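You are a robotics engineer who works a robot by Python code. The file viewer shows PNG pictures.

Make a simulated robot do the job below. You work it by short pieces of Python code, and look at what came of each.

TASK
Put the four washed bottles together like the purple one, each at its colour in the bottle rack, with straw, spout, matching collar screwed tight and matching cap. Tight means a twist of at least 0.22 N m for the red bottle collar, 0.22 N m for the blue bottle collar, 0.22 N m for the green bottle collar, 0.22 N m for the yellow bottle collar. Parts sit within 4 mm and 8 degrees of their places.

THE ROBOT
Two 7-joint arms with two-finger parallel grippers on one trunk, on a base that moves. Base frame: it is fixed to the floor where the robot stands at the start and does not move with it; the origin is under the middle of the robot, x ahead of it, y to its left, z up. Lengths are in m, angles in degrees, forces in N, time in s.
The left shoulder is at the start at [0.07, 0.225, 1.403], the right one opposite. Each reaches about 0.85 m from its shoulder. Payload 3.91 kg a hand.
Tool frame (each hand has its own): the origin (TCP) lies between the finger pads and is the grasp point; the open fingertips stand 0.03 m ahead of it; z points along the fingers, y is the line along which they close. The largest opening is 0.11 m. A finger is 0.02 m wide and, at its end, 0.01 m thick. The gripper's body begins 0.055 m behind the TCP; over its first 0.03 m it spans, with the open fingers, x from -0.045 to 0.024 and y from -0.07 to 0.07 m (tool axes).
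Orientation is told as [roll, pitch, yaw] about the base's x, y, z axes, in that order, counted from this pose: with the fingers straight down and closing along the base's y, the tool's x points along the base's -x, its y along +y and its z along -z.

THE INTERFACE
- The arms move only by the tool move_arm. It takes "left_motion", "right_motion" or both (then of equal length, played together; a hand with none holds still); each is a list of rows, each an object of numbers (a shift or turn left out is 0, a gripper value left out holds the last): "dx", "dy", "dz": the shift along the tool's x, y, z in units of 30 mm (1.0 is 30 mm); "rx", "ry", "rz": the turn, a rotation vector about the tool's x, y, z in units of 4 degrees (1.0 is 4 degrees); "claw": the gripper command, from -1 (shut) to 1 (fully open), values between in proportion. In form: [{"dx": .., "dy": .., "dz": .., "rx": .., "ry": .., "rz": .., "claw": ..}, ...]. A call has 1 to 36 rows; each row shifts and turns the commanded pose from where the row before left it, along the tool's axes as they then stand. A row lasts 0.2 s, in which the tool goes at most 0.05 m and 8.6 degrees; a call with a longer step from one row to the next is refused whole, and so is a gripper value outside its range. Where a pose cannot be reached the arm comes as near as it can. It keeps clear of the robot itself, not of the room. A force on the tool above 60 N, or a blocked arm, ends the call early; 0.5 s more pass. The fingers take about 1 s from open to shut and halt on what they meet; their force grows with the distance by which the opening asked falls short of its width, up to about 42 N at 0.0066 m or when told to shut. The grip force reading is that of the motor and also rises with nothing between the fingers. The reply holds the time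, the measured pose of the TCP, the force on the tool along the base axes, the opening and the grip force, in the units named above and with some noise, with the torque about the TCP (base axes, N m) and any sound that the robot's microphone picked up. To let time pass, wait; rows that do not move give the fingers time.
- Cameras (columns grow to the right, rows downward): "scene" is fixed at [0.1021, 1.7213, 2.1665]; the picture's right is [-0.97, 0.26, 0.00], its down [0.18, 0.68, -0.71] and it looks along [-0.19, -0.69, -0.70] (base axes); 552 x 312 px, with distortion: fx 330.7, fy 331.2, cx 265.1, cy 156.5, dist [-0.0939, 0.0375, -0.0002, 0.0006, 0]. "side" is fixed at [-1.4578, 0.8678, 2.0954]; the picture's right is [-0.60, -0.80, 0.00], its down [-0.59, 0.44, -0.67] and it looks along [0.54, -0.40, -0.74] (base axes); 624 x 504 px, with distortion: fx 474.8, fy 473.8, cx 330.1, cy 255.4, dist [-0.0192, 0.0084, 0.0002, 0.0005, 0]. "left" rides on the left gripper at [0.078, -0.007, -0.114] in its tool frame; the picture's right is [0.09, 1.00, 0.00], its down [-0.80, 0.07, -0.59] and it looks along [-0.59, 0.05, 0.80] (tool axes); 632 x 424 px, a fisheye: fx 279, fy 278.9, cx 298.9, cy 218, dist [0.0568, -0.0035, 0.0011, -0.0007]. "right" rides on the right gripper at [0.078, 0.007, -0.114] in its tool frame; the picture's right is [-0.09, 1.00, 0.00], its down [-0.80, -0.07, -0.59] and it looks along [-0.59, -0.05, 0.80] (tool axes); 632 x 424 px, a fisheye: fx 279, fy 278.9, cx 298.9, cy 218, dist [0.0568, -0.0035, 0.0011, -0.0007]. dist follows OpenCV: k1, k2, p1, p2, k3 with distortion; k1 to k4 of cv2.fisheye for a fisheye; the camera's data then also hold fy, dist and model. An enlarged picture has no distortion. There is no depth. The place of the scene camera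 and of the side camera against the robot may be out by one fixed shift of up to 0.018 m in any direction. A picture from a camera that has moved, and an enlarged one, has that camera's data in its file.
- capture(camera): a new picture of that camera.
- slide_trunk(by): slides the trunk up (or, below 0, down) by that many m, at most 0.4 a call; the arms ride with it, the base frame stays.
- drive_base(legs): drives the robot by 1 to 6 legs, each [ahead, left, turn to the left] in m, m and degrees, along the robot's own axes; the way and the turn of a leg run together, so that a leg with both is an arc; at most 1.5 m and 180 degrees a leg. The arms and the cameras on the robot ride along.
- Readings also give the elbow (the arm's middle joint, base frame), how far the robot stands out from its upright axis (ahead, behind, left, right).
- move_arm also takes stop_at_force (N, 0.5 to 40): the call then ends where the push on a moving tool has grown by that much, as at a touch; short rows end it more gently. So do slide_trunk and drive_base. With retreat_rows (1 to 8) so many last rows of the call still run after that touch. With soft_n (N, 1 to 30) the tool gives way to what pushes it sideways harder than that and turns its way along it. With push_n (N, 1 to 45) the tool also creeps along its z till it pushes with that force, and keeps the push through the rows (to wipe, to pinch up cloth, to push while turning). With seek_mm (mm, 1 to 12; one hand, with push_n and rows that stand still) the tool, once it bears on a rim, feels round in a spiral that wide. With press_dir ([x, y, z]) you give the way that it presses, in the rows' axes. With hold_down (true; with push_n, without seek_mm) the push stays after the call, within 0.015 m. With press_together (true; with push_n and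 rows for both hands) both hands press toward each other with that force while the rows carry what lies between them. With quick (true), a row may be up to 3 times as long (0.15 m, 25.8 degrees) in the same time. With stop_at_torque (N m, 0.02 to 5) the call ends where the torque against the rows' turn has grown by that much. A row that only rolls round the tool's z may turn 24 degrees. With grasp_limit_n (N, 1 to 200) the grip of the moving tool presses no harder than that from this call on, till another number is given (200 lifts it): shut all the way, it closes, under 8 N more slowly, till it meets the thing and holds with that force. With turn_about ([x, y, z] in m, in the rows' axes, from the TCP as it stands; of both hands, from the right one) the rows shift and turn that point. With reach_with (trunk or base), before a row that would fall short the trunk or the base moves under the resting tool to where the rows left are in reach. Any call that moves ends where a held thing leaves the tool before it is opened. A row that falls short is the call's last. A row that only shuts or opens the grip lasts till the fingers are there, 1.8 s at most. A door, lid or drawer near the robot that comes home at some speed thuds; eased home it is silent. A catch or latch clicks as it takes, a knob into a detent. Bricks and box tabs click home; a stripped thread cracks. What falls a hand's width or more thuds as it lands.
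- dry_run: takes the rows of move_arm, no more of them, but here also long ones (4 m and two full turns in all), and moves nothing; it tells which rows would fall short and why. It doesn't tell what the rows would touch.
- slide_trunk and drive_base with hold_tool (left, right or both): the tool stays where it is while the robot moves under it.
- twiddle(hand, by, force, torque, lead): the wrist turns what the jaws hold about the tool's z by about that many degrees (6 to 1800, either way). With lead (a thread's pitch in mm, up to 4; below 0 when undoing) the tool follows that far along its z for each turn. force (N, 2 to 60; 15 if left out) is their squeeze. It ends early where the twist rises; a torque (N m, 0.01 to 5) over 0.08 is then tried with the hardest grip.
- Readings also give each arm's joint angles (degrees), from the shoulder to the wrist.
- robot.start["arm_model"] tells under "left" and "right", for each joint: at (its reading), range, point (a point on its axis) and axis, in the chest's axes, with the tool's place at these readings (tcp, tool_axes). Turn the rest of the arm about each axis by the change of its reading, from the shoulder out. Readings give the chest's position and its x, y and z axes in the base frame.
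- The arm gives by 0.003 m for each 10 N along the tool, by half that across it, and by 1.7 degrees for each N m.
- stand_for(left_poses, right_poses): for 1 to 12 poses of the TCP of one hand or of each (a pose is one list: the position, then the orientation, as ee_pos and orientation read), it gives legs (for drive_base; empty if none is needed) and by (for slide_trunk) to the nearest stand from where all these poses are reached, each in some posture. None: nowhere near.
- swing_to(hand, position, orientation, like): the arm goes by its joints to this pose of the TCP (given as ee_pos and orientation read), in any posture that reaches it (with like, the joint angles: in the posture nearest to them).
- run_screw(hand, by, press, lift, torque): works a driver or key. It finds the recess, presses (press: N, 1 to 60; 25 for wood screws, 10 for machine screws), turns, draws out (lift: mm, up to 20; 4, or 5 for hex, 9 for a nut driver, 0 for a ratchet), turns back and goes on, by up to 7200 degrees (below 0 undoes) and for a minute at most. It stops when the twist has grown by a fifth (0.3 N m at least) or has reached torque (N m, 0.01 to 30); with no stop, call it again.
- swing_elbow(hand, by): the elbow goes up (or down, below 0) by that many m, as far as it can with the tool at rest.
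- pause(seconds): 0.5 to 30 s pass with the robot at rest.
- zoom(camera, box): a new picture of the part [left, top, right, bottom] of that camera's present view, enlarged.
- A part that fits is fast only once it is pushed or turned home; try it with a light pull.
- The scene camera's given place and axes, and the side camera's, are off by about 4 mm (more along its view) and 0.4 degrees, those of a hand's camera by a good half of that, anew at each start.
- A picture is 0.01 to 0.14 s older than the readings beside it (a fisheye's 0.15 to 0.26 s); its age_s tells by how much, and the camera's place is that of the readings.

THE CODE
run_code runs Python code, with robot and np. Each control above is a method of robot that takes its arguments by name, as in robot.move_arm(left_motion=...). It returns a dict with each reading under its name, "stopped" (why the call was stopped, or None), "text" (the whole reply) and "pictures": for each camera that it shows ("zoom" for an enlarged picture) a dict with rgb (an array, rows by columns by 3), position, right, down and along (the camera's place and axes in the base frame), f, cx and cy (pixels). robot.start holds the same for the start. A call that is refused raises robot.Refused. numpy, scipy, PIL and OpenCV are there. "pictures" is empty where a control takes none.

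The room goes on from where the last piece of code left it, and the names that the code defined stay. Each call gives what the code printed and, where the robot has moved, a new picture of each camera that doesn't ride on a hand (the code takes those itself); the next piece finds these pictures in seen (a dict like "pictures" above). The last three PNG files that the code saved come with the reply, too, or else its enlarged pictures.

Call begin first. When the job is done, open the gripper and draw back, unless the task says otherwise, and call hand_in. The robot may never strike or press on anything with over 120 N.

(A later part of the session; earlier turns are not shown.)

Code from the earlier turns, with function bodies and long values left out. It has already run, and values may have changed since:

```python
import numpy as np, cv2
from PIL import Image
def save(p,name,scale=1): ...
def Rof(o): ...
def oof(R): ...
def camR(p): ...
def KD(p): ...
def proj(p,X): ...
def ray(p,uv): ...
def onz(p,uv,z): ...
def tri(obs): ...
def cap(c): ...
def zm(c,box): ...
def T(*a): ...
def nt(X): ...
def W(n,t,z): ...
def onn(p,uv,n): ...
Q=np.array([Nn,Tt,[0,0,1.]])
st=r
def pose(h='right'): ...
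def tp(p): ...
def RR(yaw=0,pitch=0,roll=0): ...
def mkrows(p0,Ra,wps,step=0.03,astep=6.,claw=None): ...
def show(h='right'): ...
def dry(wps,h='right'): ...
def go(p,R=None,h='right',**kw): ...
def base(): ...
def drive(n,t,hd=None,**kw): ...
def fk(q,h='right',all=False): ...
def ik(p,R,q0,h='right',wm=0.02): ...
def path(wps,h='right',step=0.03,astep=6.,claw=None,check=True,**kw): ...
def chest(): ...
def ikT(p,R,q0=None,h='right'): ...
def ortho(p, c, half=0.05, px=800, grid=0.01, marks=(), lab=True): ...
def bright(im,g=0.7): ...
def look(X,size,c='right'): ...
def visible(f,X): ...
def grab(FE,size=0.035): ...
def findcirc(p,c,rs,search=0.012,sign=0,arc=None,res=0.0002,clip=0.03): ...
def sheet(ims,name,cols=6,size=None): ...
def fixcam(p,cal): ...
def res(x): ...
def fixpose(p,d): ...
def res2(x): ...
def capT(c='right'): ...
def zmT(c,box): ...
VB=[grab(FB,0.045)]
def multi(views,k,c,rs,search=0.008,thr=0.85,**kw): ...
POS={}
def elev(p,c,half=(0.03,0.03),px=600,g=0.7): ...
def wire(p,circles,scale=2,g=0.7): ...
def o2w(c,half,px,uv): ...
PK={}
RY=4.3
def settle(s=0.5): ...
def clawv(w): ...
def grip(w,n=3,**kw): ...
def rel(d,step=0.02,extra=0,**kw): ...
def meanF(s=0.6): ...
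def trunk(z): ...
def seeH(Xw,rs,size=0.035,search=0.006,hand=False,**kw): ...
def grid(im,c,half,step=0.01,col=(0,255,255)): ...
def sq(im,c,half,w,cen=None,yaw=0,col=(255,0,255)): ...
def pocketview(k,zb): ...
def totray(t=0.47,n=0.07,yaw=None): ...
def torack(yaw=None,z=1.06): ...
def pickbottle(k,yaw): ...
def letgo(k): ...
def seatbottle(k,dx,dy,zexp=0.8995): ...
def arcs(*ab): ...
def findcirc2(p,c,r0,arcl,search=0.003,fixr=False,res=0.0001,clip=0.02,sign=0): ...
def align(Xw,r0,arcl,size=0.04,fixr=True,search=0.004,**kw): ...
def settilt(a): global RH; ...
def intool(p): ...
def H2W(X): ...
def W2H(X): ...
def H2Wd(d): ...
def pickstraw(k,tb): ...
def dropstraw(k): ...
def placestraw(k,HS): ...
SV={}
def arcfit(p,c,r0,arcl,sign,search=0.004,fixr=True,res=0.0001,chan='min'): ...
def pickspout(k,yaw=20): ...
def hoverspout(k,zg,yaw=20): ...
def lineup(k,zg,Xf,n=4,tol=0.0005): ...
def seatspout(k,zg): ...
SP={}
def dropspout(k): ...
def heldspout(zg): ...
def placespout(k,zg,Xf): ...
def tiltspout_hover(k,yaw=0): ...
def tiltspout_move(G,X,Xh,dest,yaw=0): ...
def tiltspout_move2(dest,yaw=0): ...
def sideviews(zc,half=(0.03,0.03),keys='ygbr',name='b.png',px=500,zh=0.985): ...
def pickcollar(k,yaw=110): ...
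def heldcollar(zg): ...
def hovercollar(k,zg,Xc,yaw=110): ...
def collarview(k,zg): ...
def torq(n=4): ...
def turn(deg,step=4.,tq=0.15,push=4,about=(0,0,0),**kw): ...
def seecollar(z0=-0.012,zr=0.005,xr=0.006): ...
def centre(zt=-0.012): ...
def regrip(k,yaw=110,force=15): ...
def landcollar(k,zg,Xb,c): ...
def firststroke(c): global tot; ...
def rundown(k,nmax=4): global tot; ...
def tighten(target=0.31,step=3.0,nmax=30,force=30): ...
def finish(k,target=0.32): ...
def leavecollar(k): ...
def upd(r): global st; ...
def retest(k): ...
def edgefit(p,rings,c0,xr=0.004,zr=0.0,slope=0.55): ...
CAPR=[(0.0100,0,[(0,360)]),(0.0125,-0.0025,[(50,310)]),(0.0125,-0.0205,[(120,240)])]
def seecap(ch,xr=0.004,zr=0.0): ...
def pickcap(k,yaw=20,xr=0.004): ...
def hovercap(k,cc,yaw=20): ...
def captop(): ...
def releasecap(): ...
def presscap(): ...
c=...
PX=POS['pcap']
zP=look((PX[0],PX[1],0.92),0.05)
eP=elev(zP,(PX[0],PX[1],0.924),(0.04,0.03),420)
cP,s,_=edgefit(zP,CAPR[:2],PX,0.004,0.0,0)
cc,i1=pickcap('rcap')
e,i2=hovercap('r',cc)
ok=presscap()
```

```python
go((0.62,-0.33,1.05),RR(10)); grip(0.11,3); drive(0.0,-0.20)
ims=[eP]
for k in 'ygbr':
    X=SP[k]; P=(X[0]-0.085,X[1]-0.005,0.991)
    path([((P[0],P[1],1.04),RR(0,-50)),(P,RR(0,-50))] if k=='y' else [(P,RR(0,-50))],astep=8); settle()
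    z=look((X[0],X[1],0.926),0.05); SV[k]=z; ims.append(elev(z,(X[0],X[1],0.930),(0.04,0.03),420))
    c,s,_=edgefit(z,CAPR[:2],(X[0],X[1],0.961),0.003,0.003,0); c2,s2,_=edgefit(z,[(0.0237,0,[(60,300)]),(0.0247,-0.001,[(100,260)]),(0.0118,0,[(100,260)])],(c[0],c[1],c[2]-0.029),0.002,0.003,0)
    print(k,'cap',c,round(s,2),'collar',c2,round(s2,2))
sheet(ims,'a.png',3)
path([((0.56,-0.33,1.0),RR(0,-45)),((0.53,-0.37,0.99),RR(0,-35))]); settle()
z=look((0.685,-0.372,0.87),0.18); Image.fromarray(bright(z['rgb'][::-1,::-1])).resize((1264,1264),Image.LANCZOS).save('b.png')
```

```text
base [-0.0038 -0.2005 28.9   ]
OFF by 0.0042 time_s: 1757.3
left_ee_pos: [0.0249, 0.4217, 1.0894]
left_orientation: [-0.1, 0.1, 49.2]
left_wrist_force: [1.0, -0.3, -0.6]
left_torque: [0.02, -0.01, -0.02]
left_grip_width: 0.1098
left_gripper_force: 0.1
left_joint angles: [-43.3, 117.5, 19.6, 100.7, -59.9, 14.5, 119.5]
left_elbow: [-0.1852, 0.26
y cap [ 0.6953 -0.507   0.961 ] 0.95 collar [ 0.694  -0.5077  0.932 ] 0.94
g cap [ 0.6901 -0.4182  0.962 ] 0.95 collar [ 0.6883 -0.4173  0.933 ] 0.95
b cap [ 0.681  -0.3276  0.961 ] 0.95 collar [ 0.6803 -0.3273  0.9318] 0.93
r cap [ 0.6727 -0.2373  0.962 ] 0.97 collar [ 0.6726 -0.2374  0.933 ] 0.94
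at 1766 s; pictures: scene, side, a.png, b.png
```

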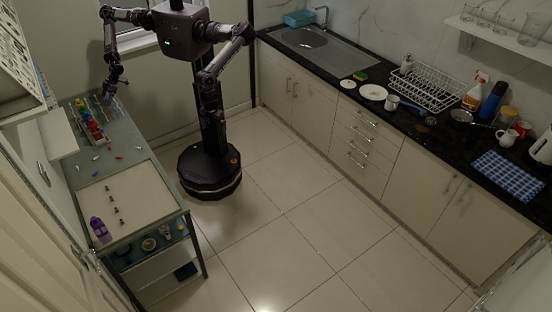

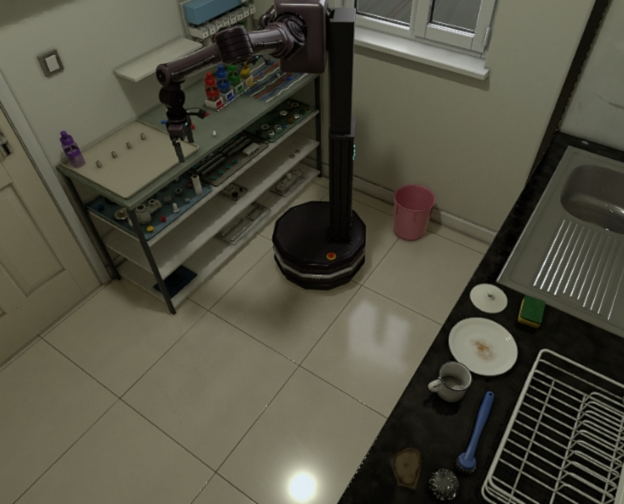

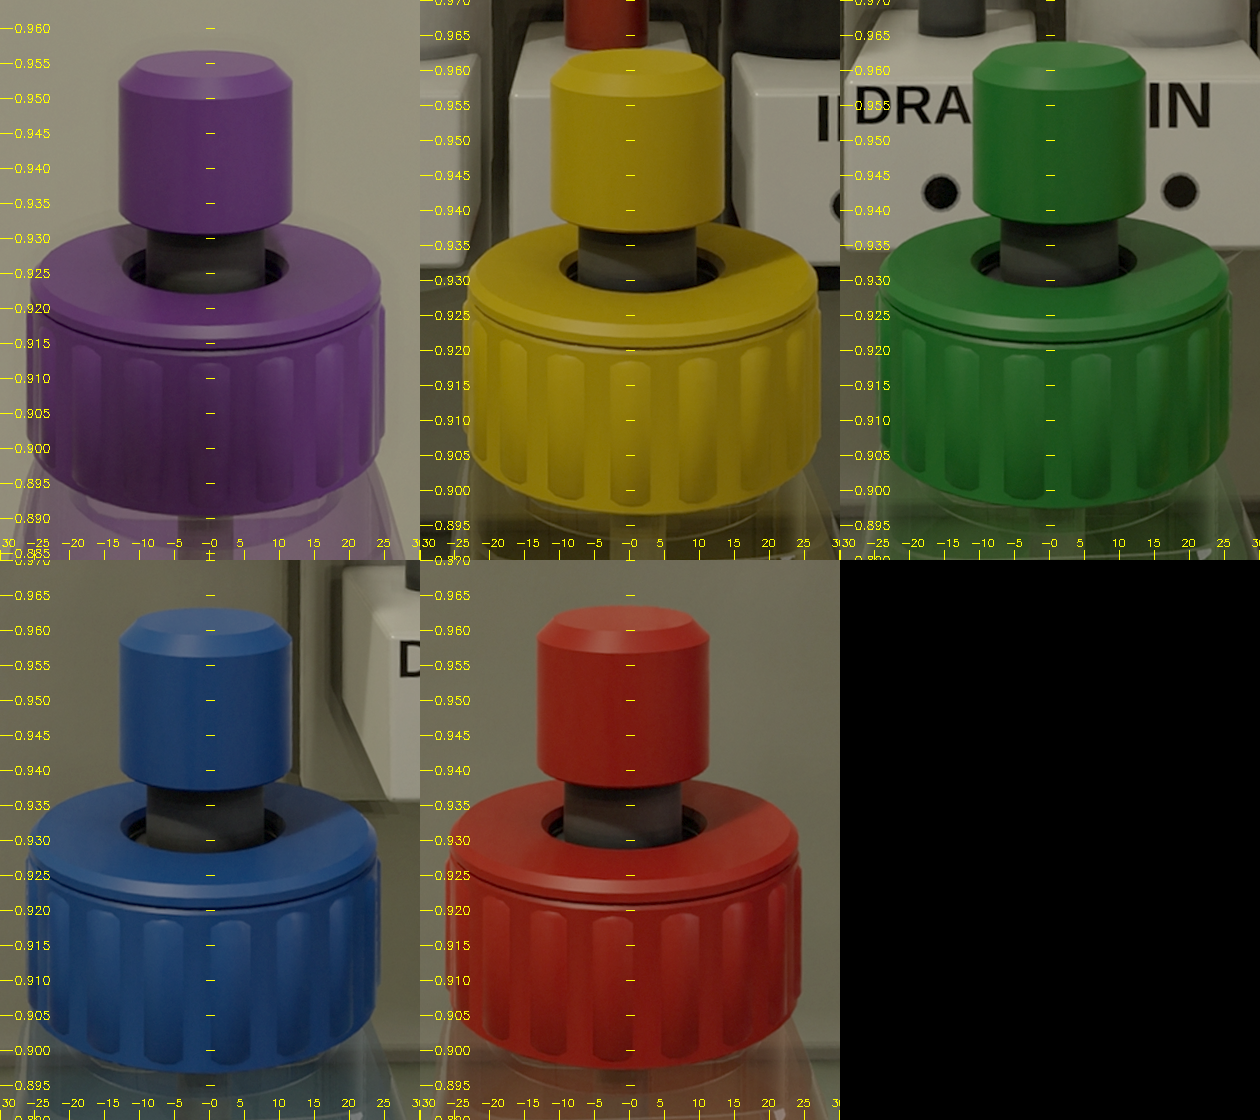

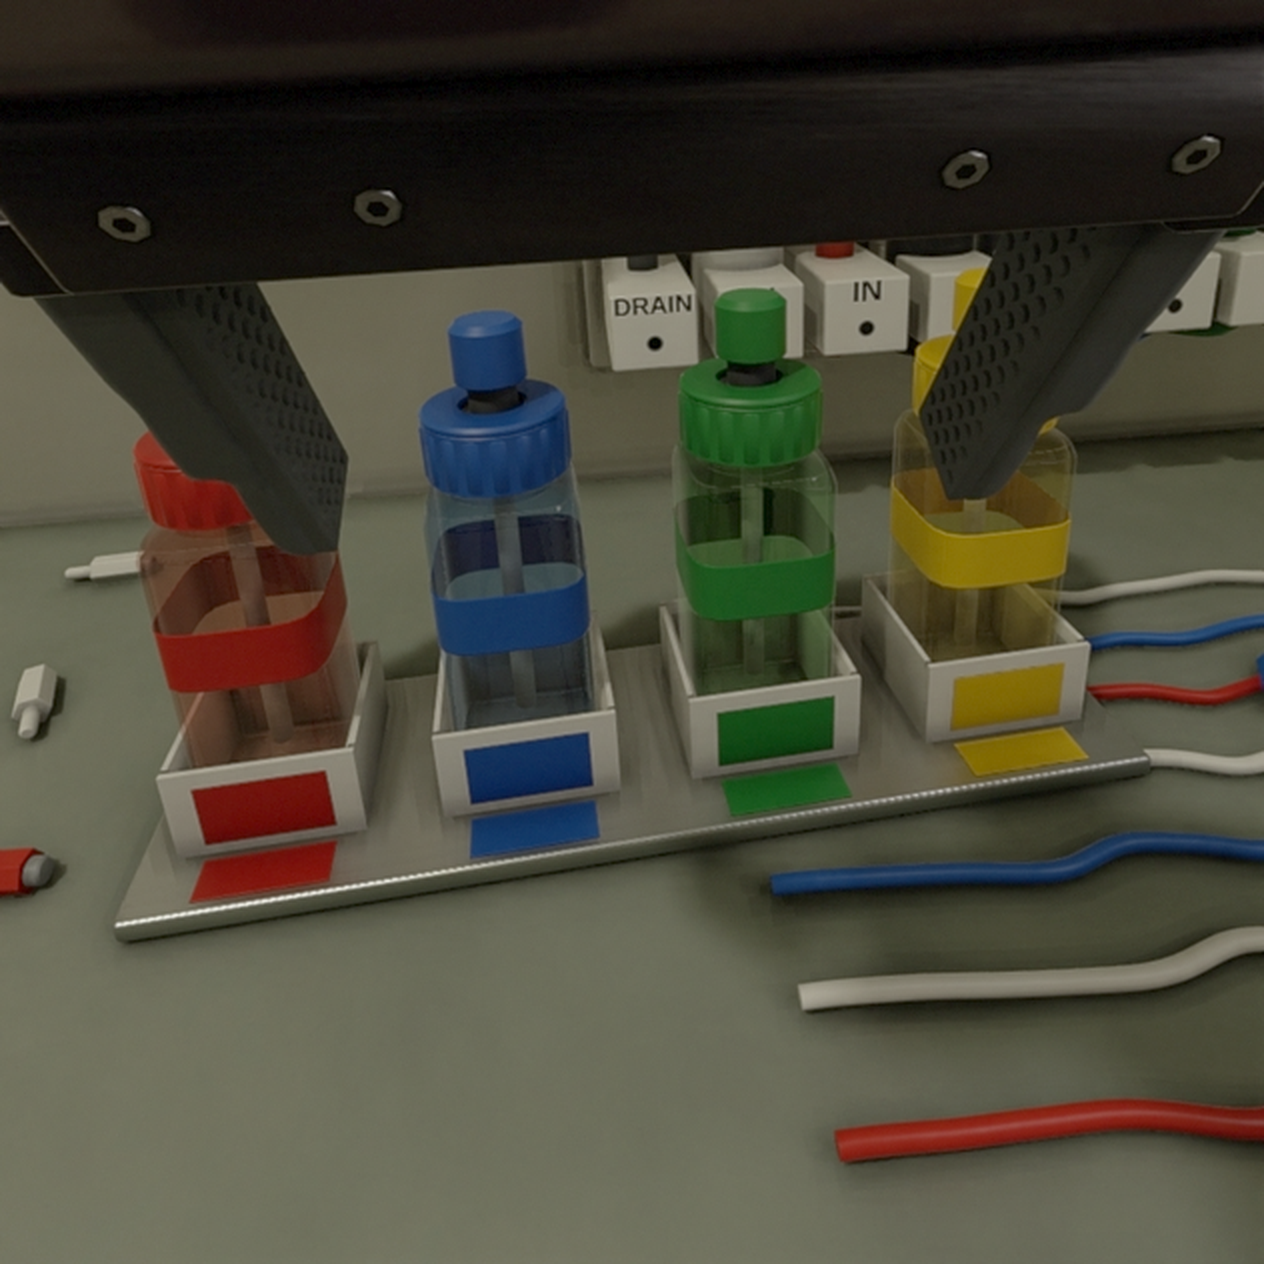

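```python
ims=[]
for k in 'rbgy':
    c=(PK[k][0]-0.02,PK[k][1],0.8635); im=bright(ortho(z,c,0.04,480)); sq(im,c,0.04,0.055,cen=PK[k]-[0.001,0,0],yaw=RY); ims.append(im)
sheet(ims,'a.png',2)
path([((0.50,-0.36,1.03),RR(0,-20)),((0.50,-0.35,1.07),RR(15))]); drive(-0.10,-0.05); settle(); show(); show('left')
zf=zm('side',[50,30,330,220]); Image.fromarray(bright(zf['rgb'])).resize((1248,1008),Image.LANCZOS).save('b.png')
zf=zm('scene',[40,80,200,260]); Image.fromarray(bright(zf['rgb'])).resize((1104,630),Image.LANCZOS).save('c.png')
```

```text
base [-0.0952 -0.0496 29.4   ]
right p [ 0.402  -0.202   1.0698] rpy [-0.1  0.4 14.9] F [ 0.0169 -0.5383 -0.2   ] w 0.1097 gf 0.1 q [73.7, 83.7, -83.7, 116.3, -82.0, -5.8, 136.3]
left p [0.07   0.5382 1.0885] rpy [-0.1  0.1 29.2] F [-0.0342 -0.094  -1.3   ] w 0.1098 gf 0.0 q [-42.5, 117.1, 19.7, 101.0, -60.7, 14.5, 119.3]
at 1772 s; pictures: scene, side, a.png, b.png, c.png
```

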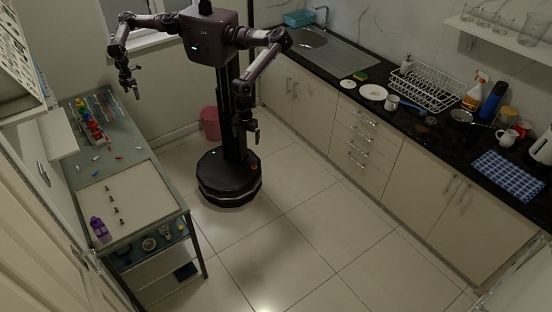

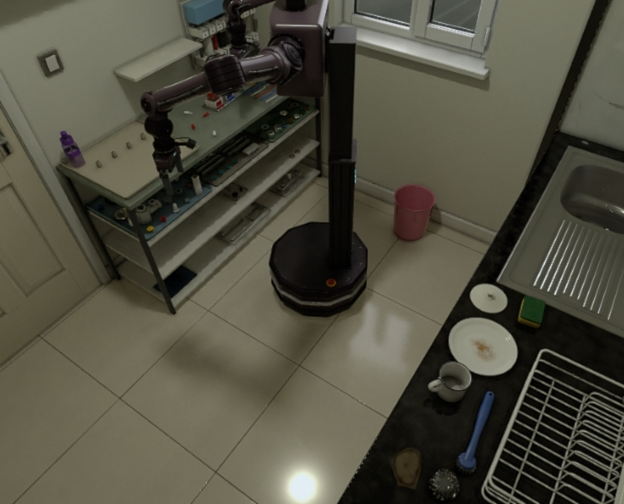

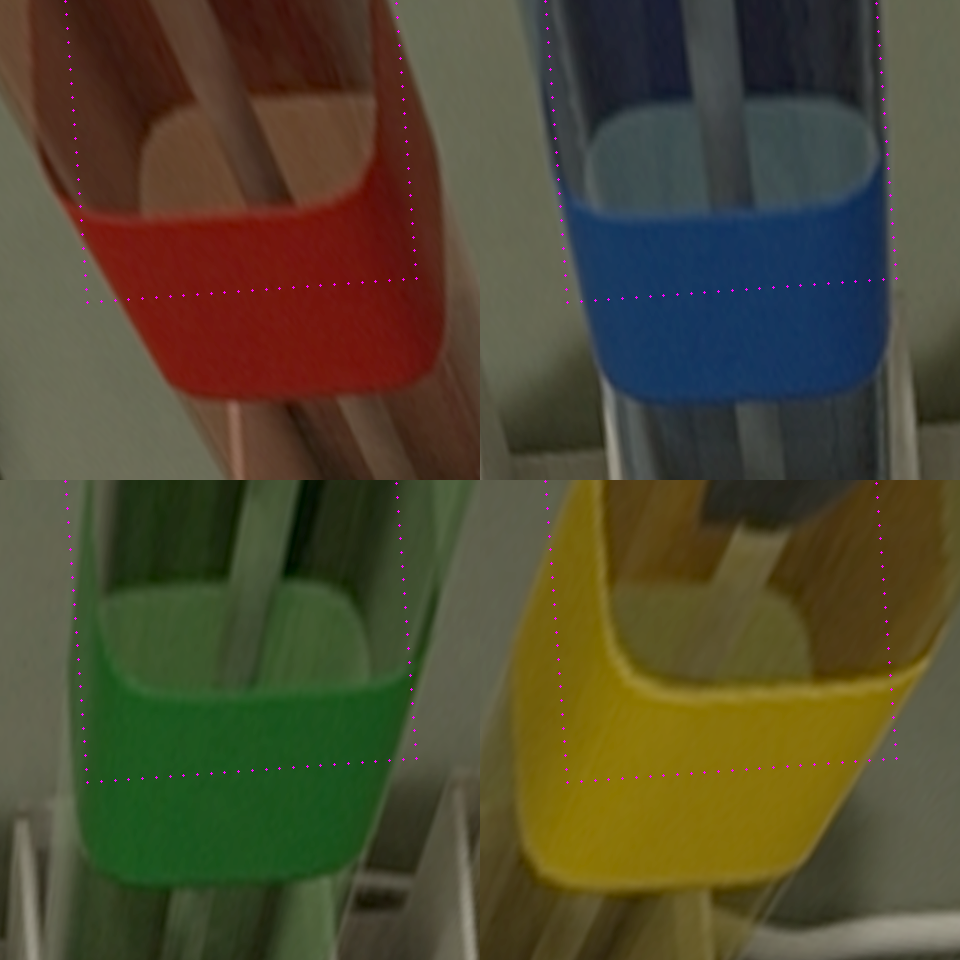

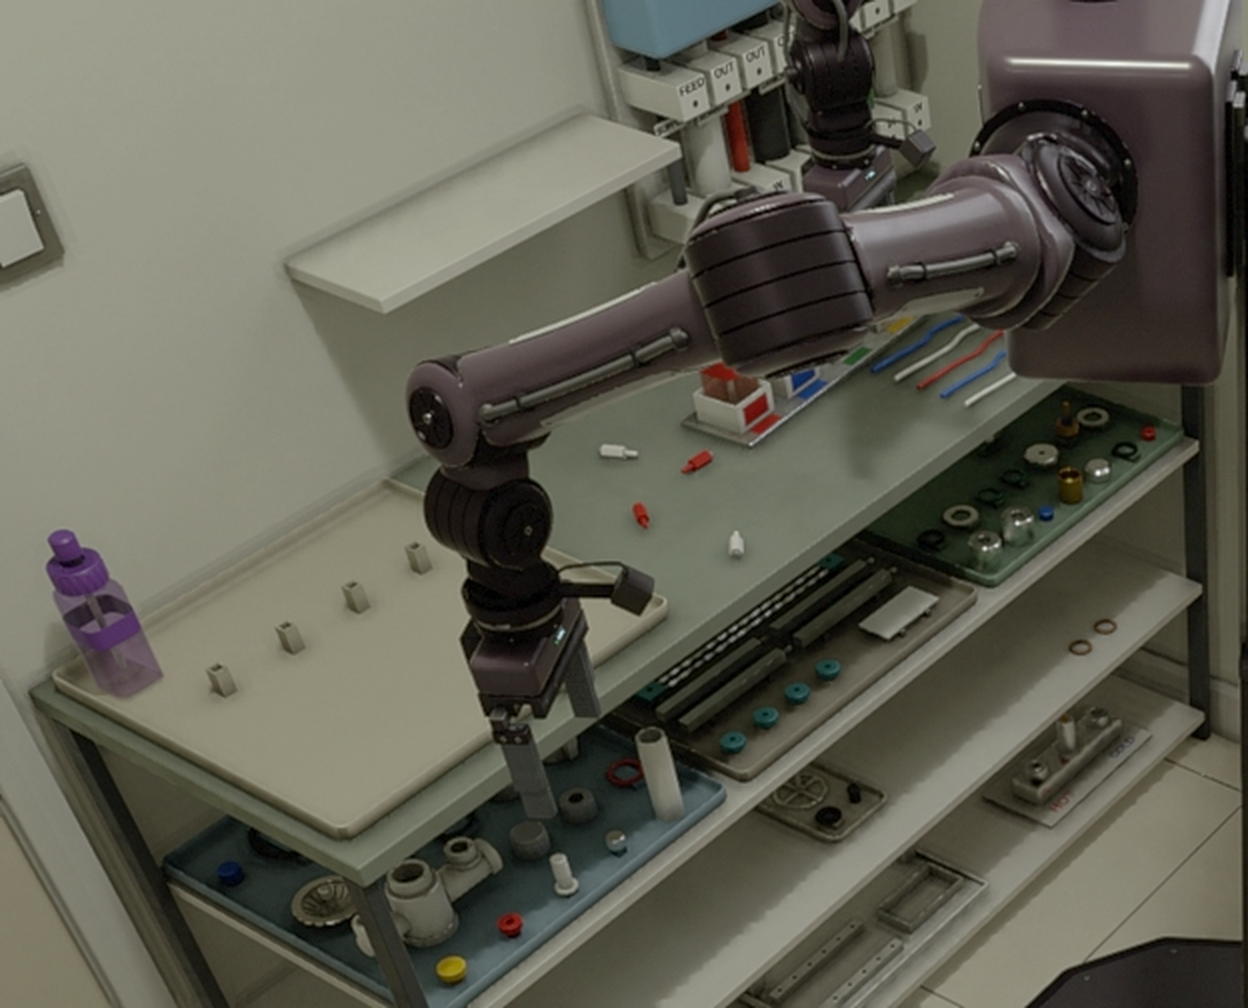

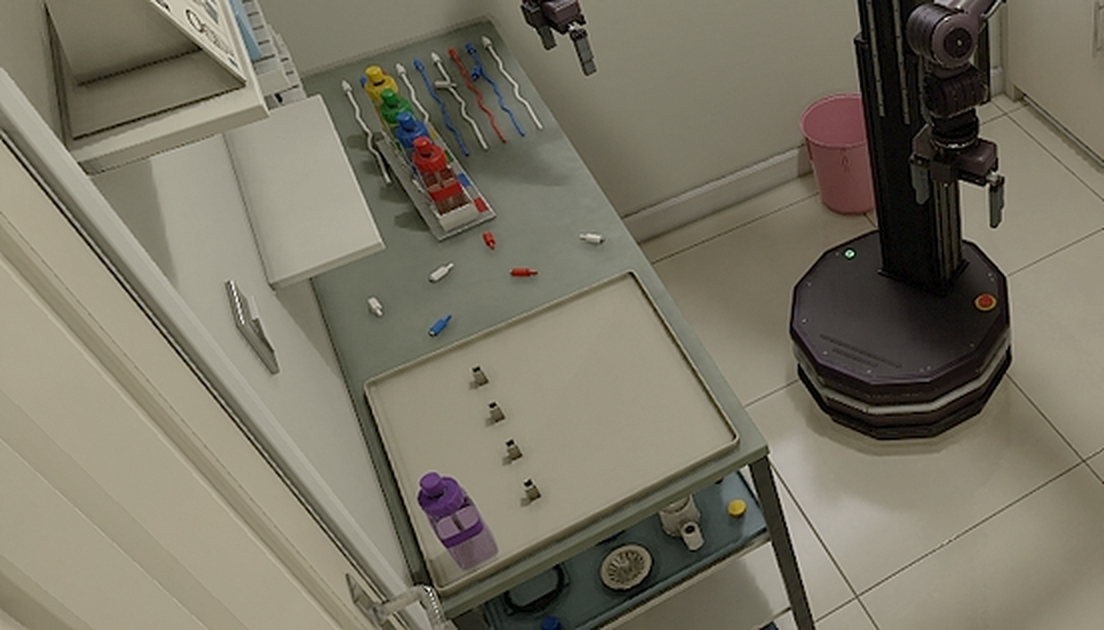

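Request:
hand_in()

```text
Handed in.
```

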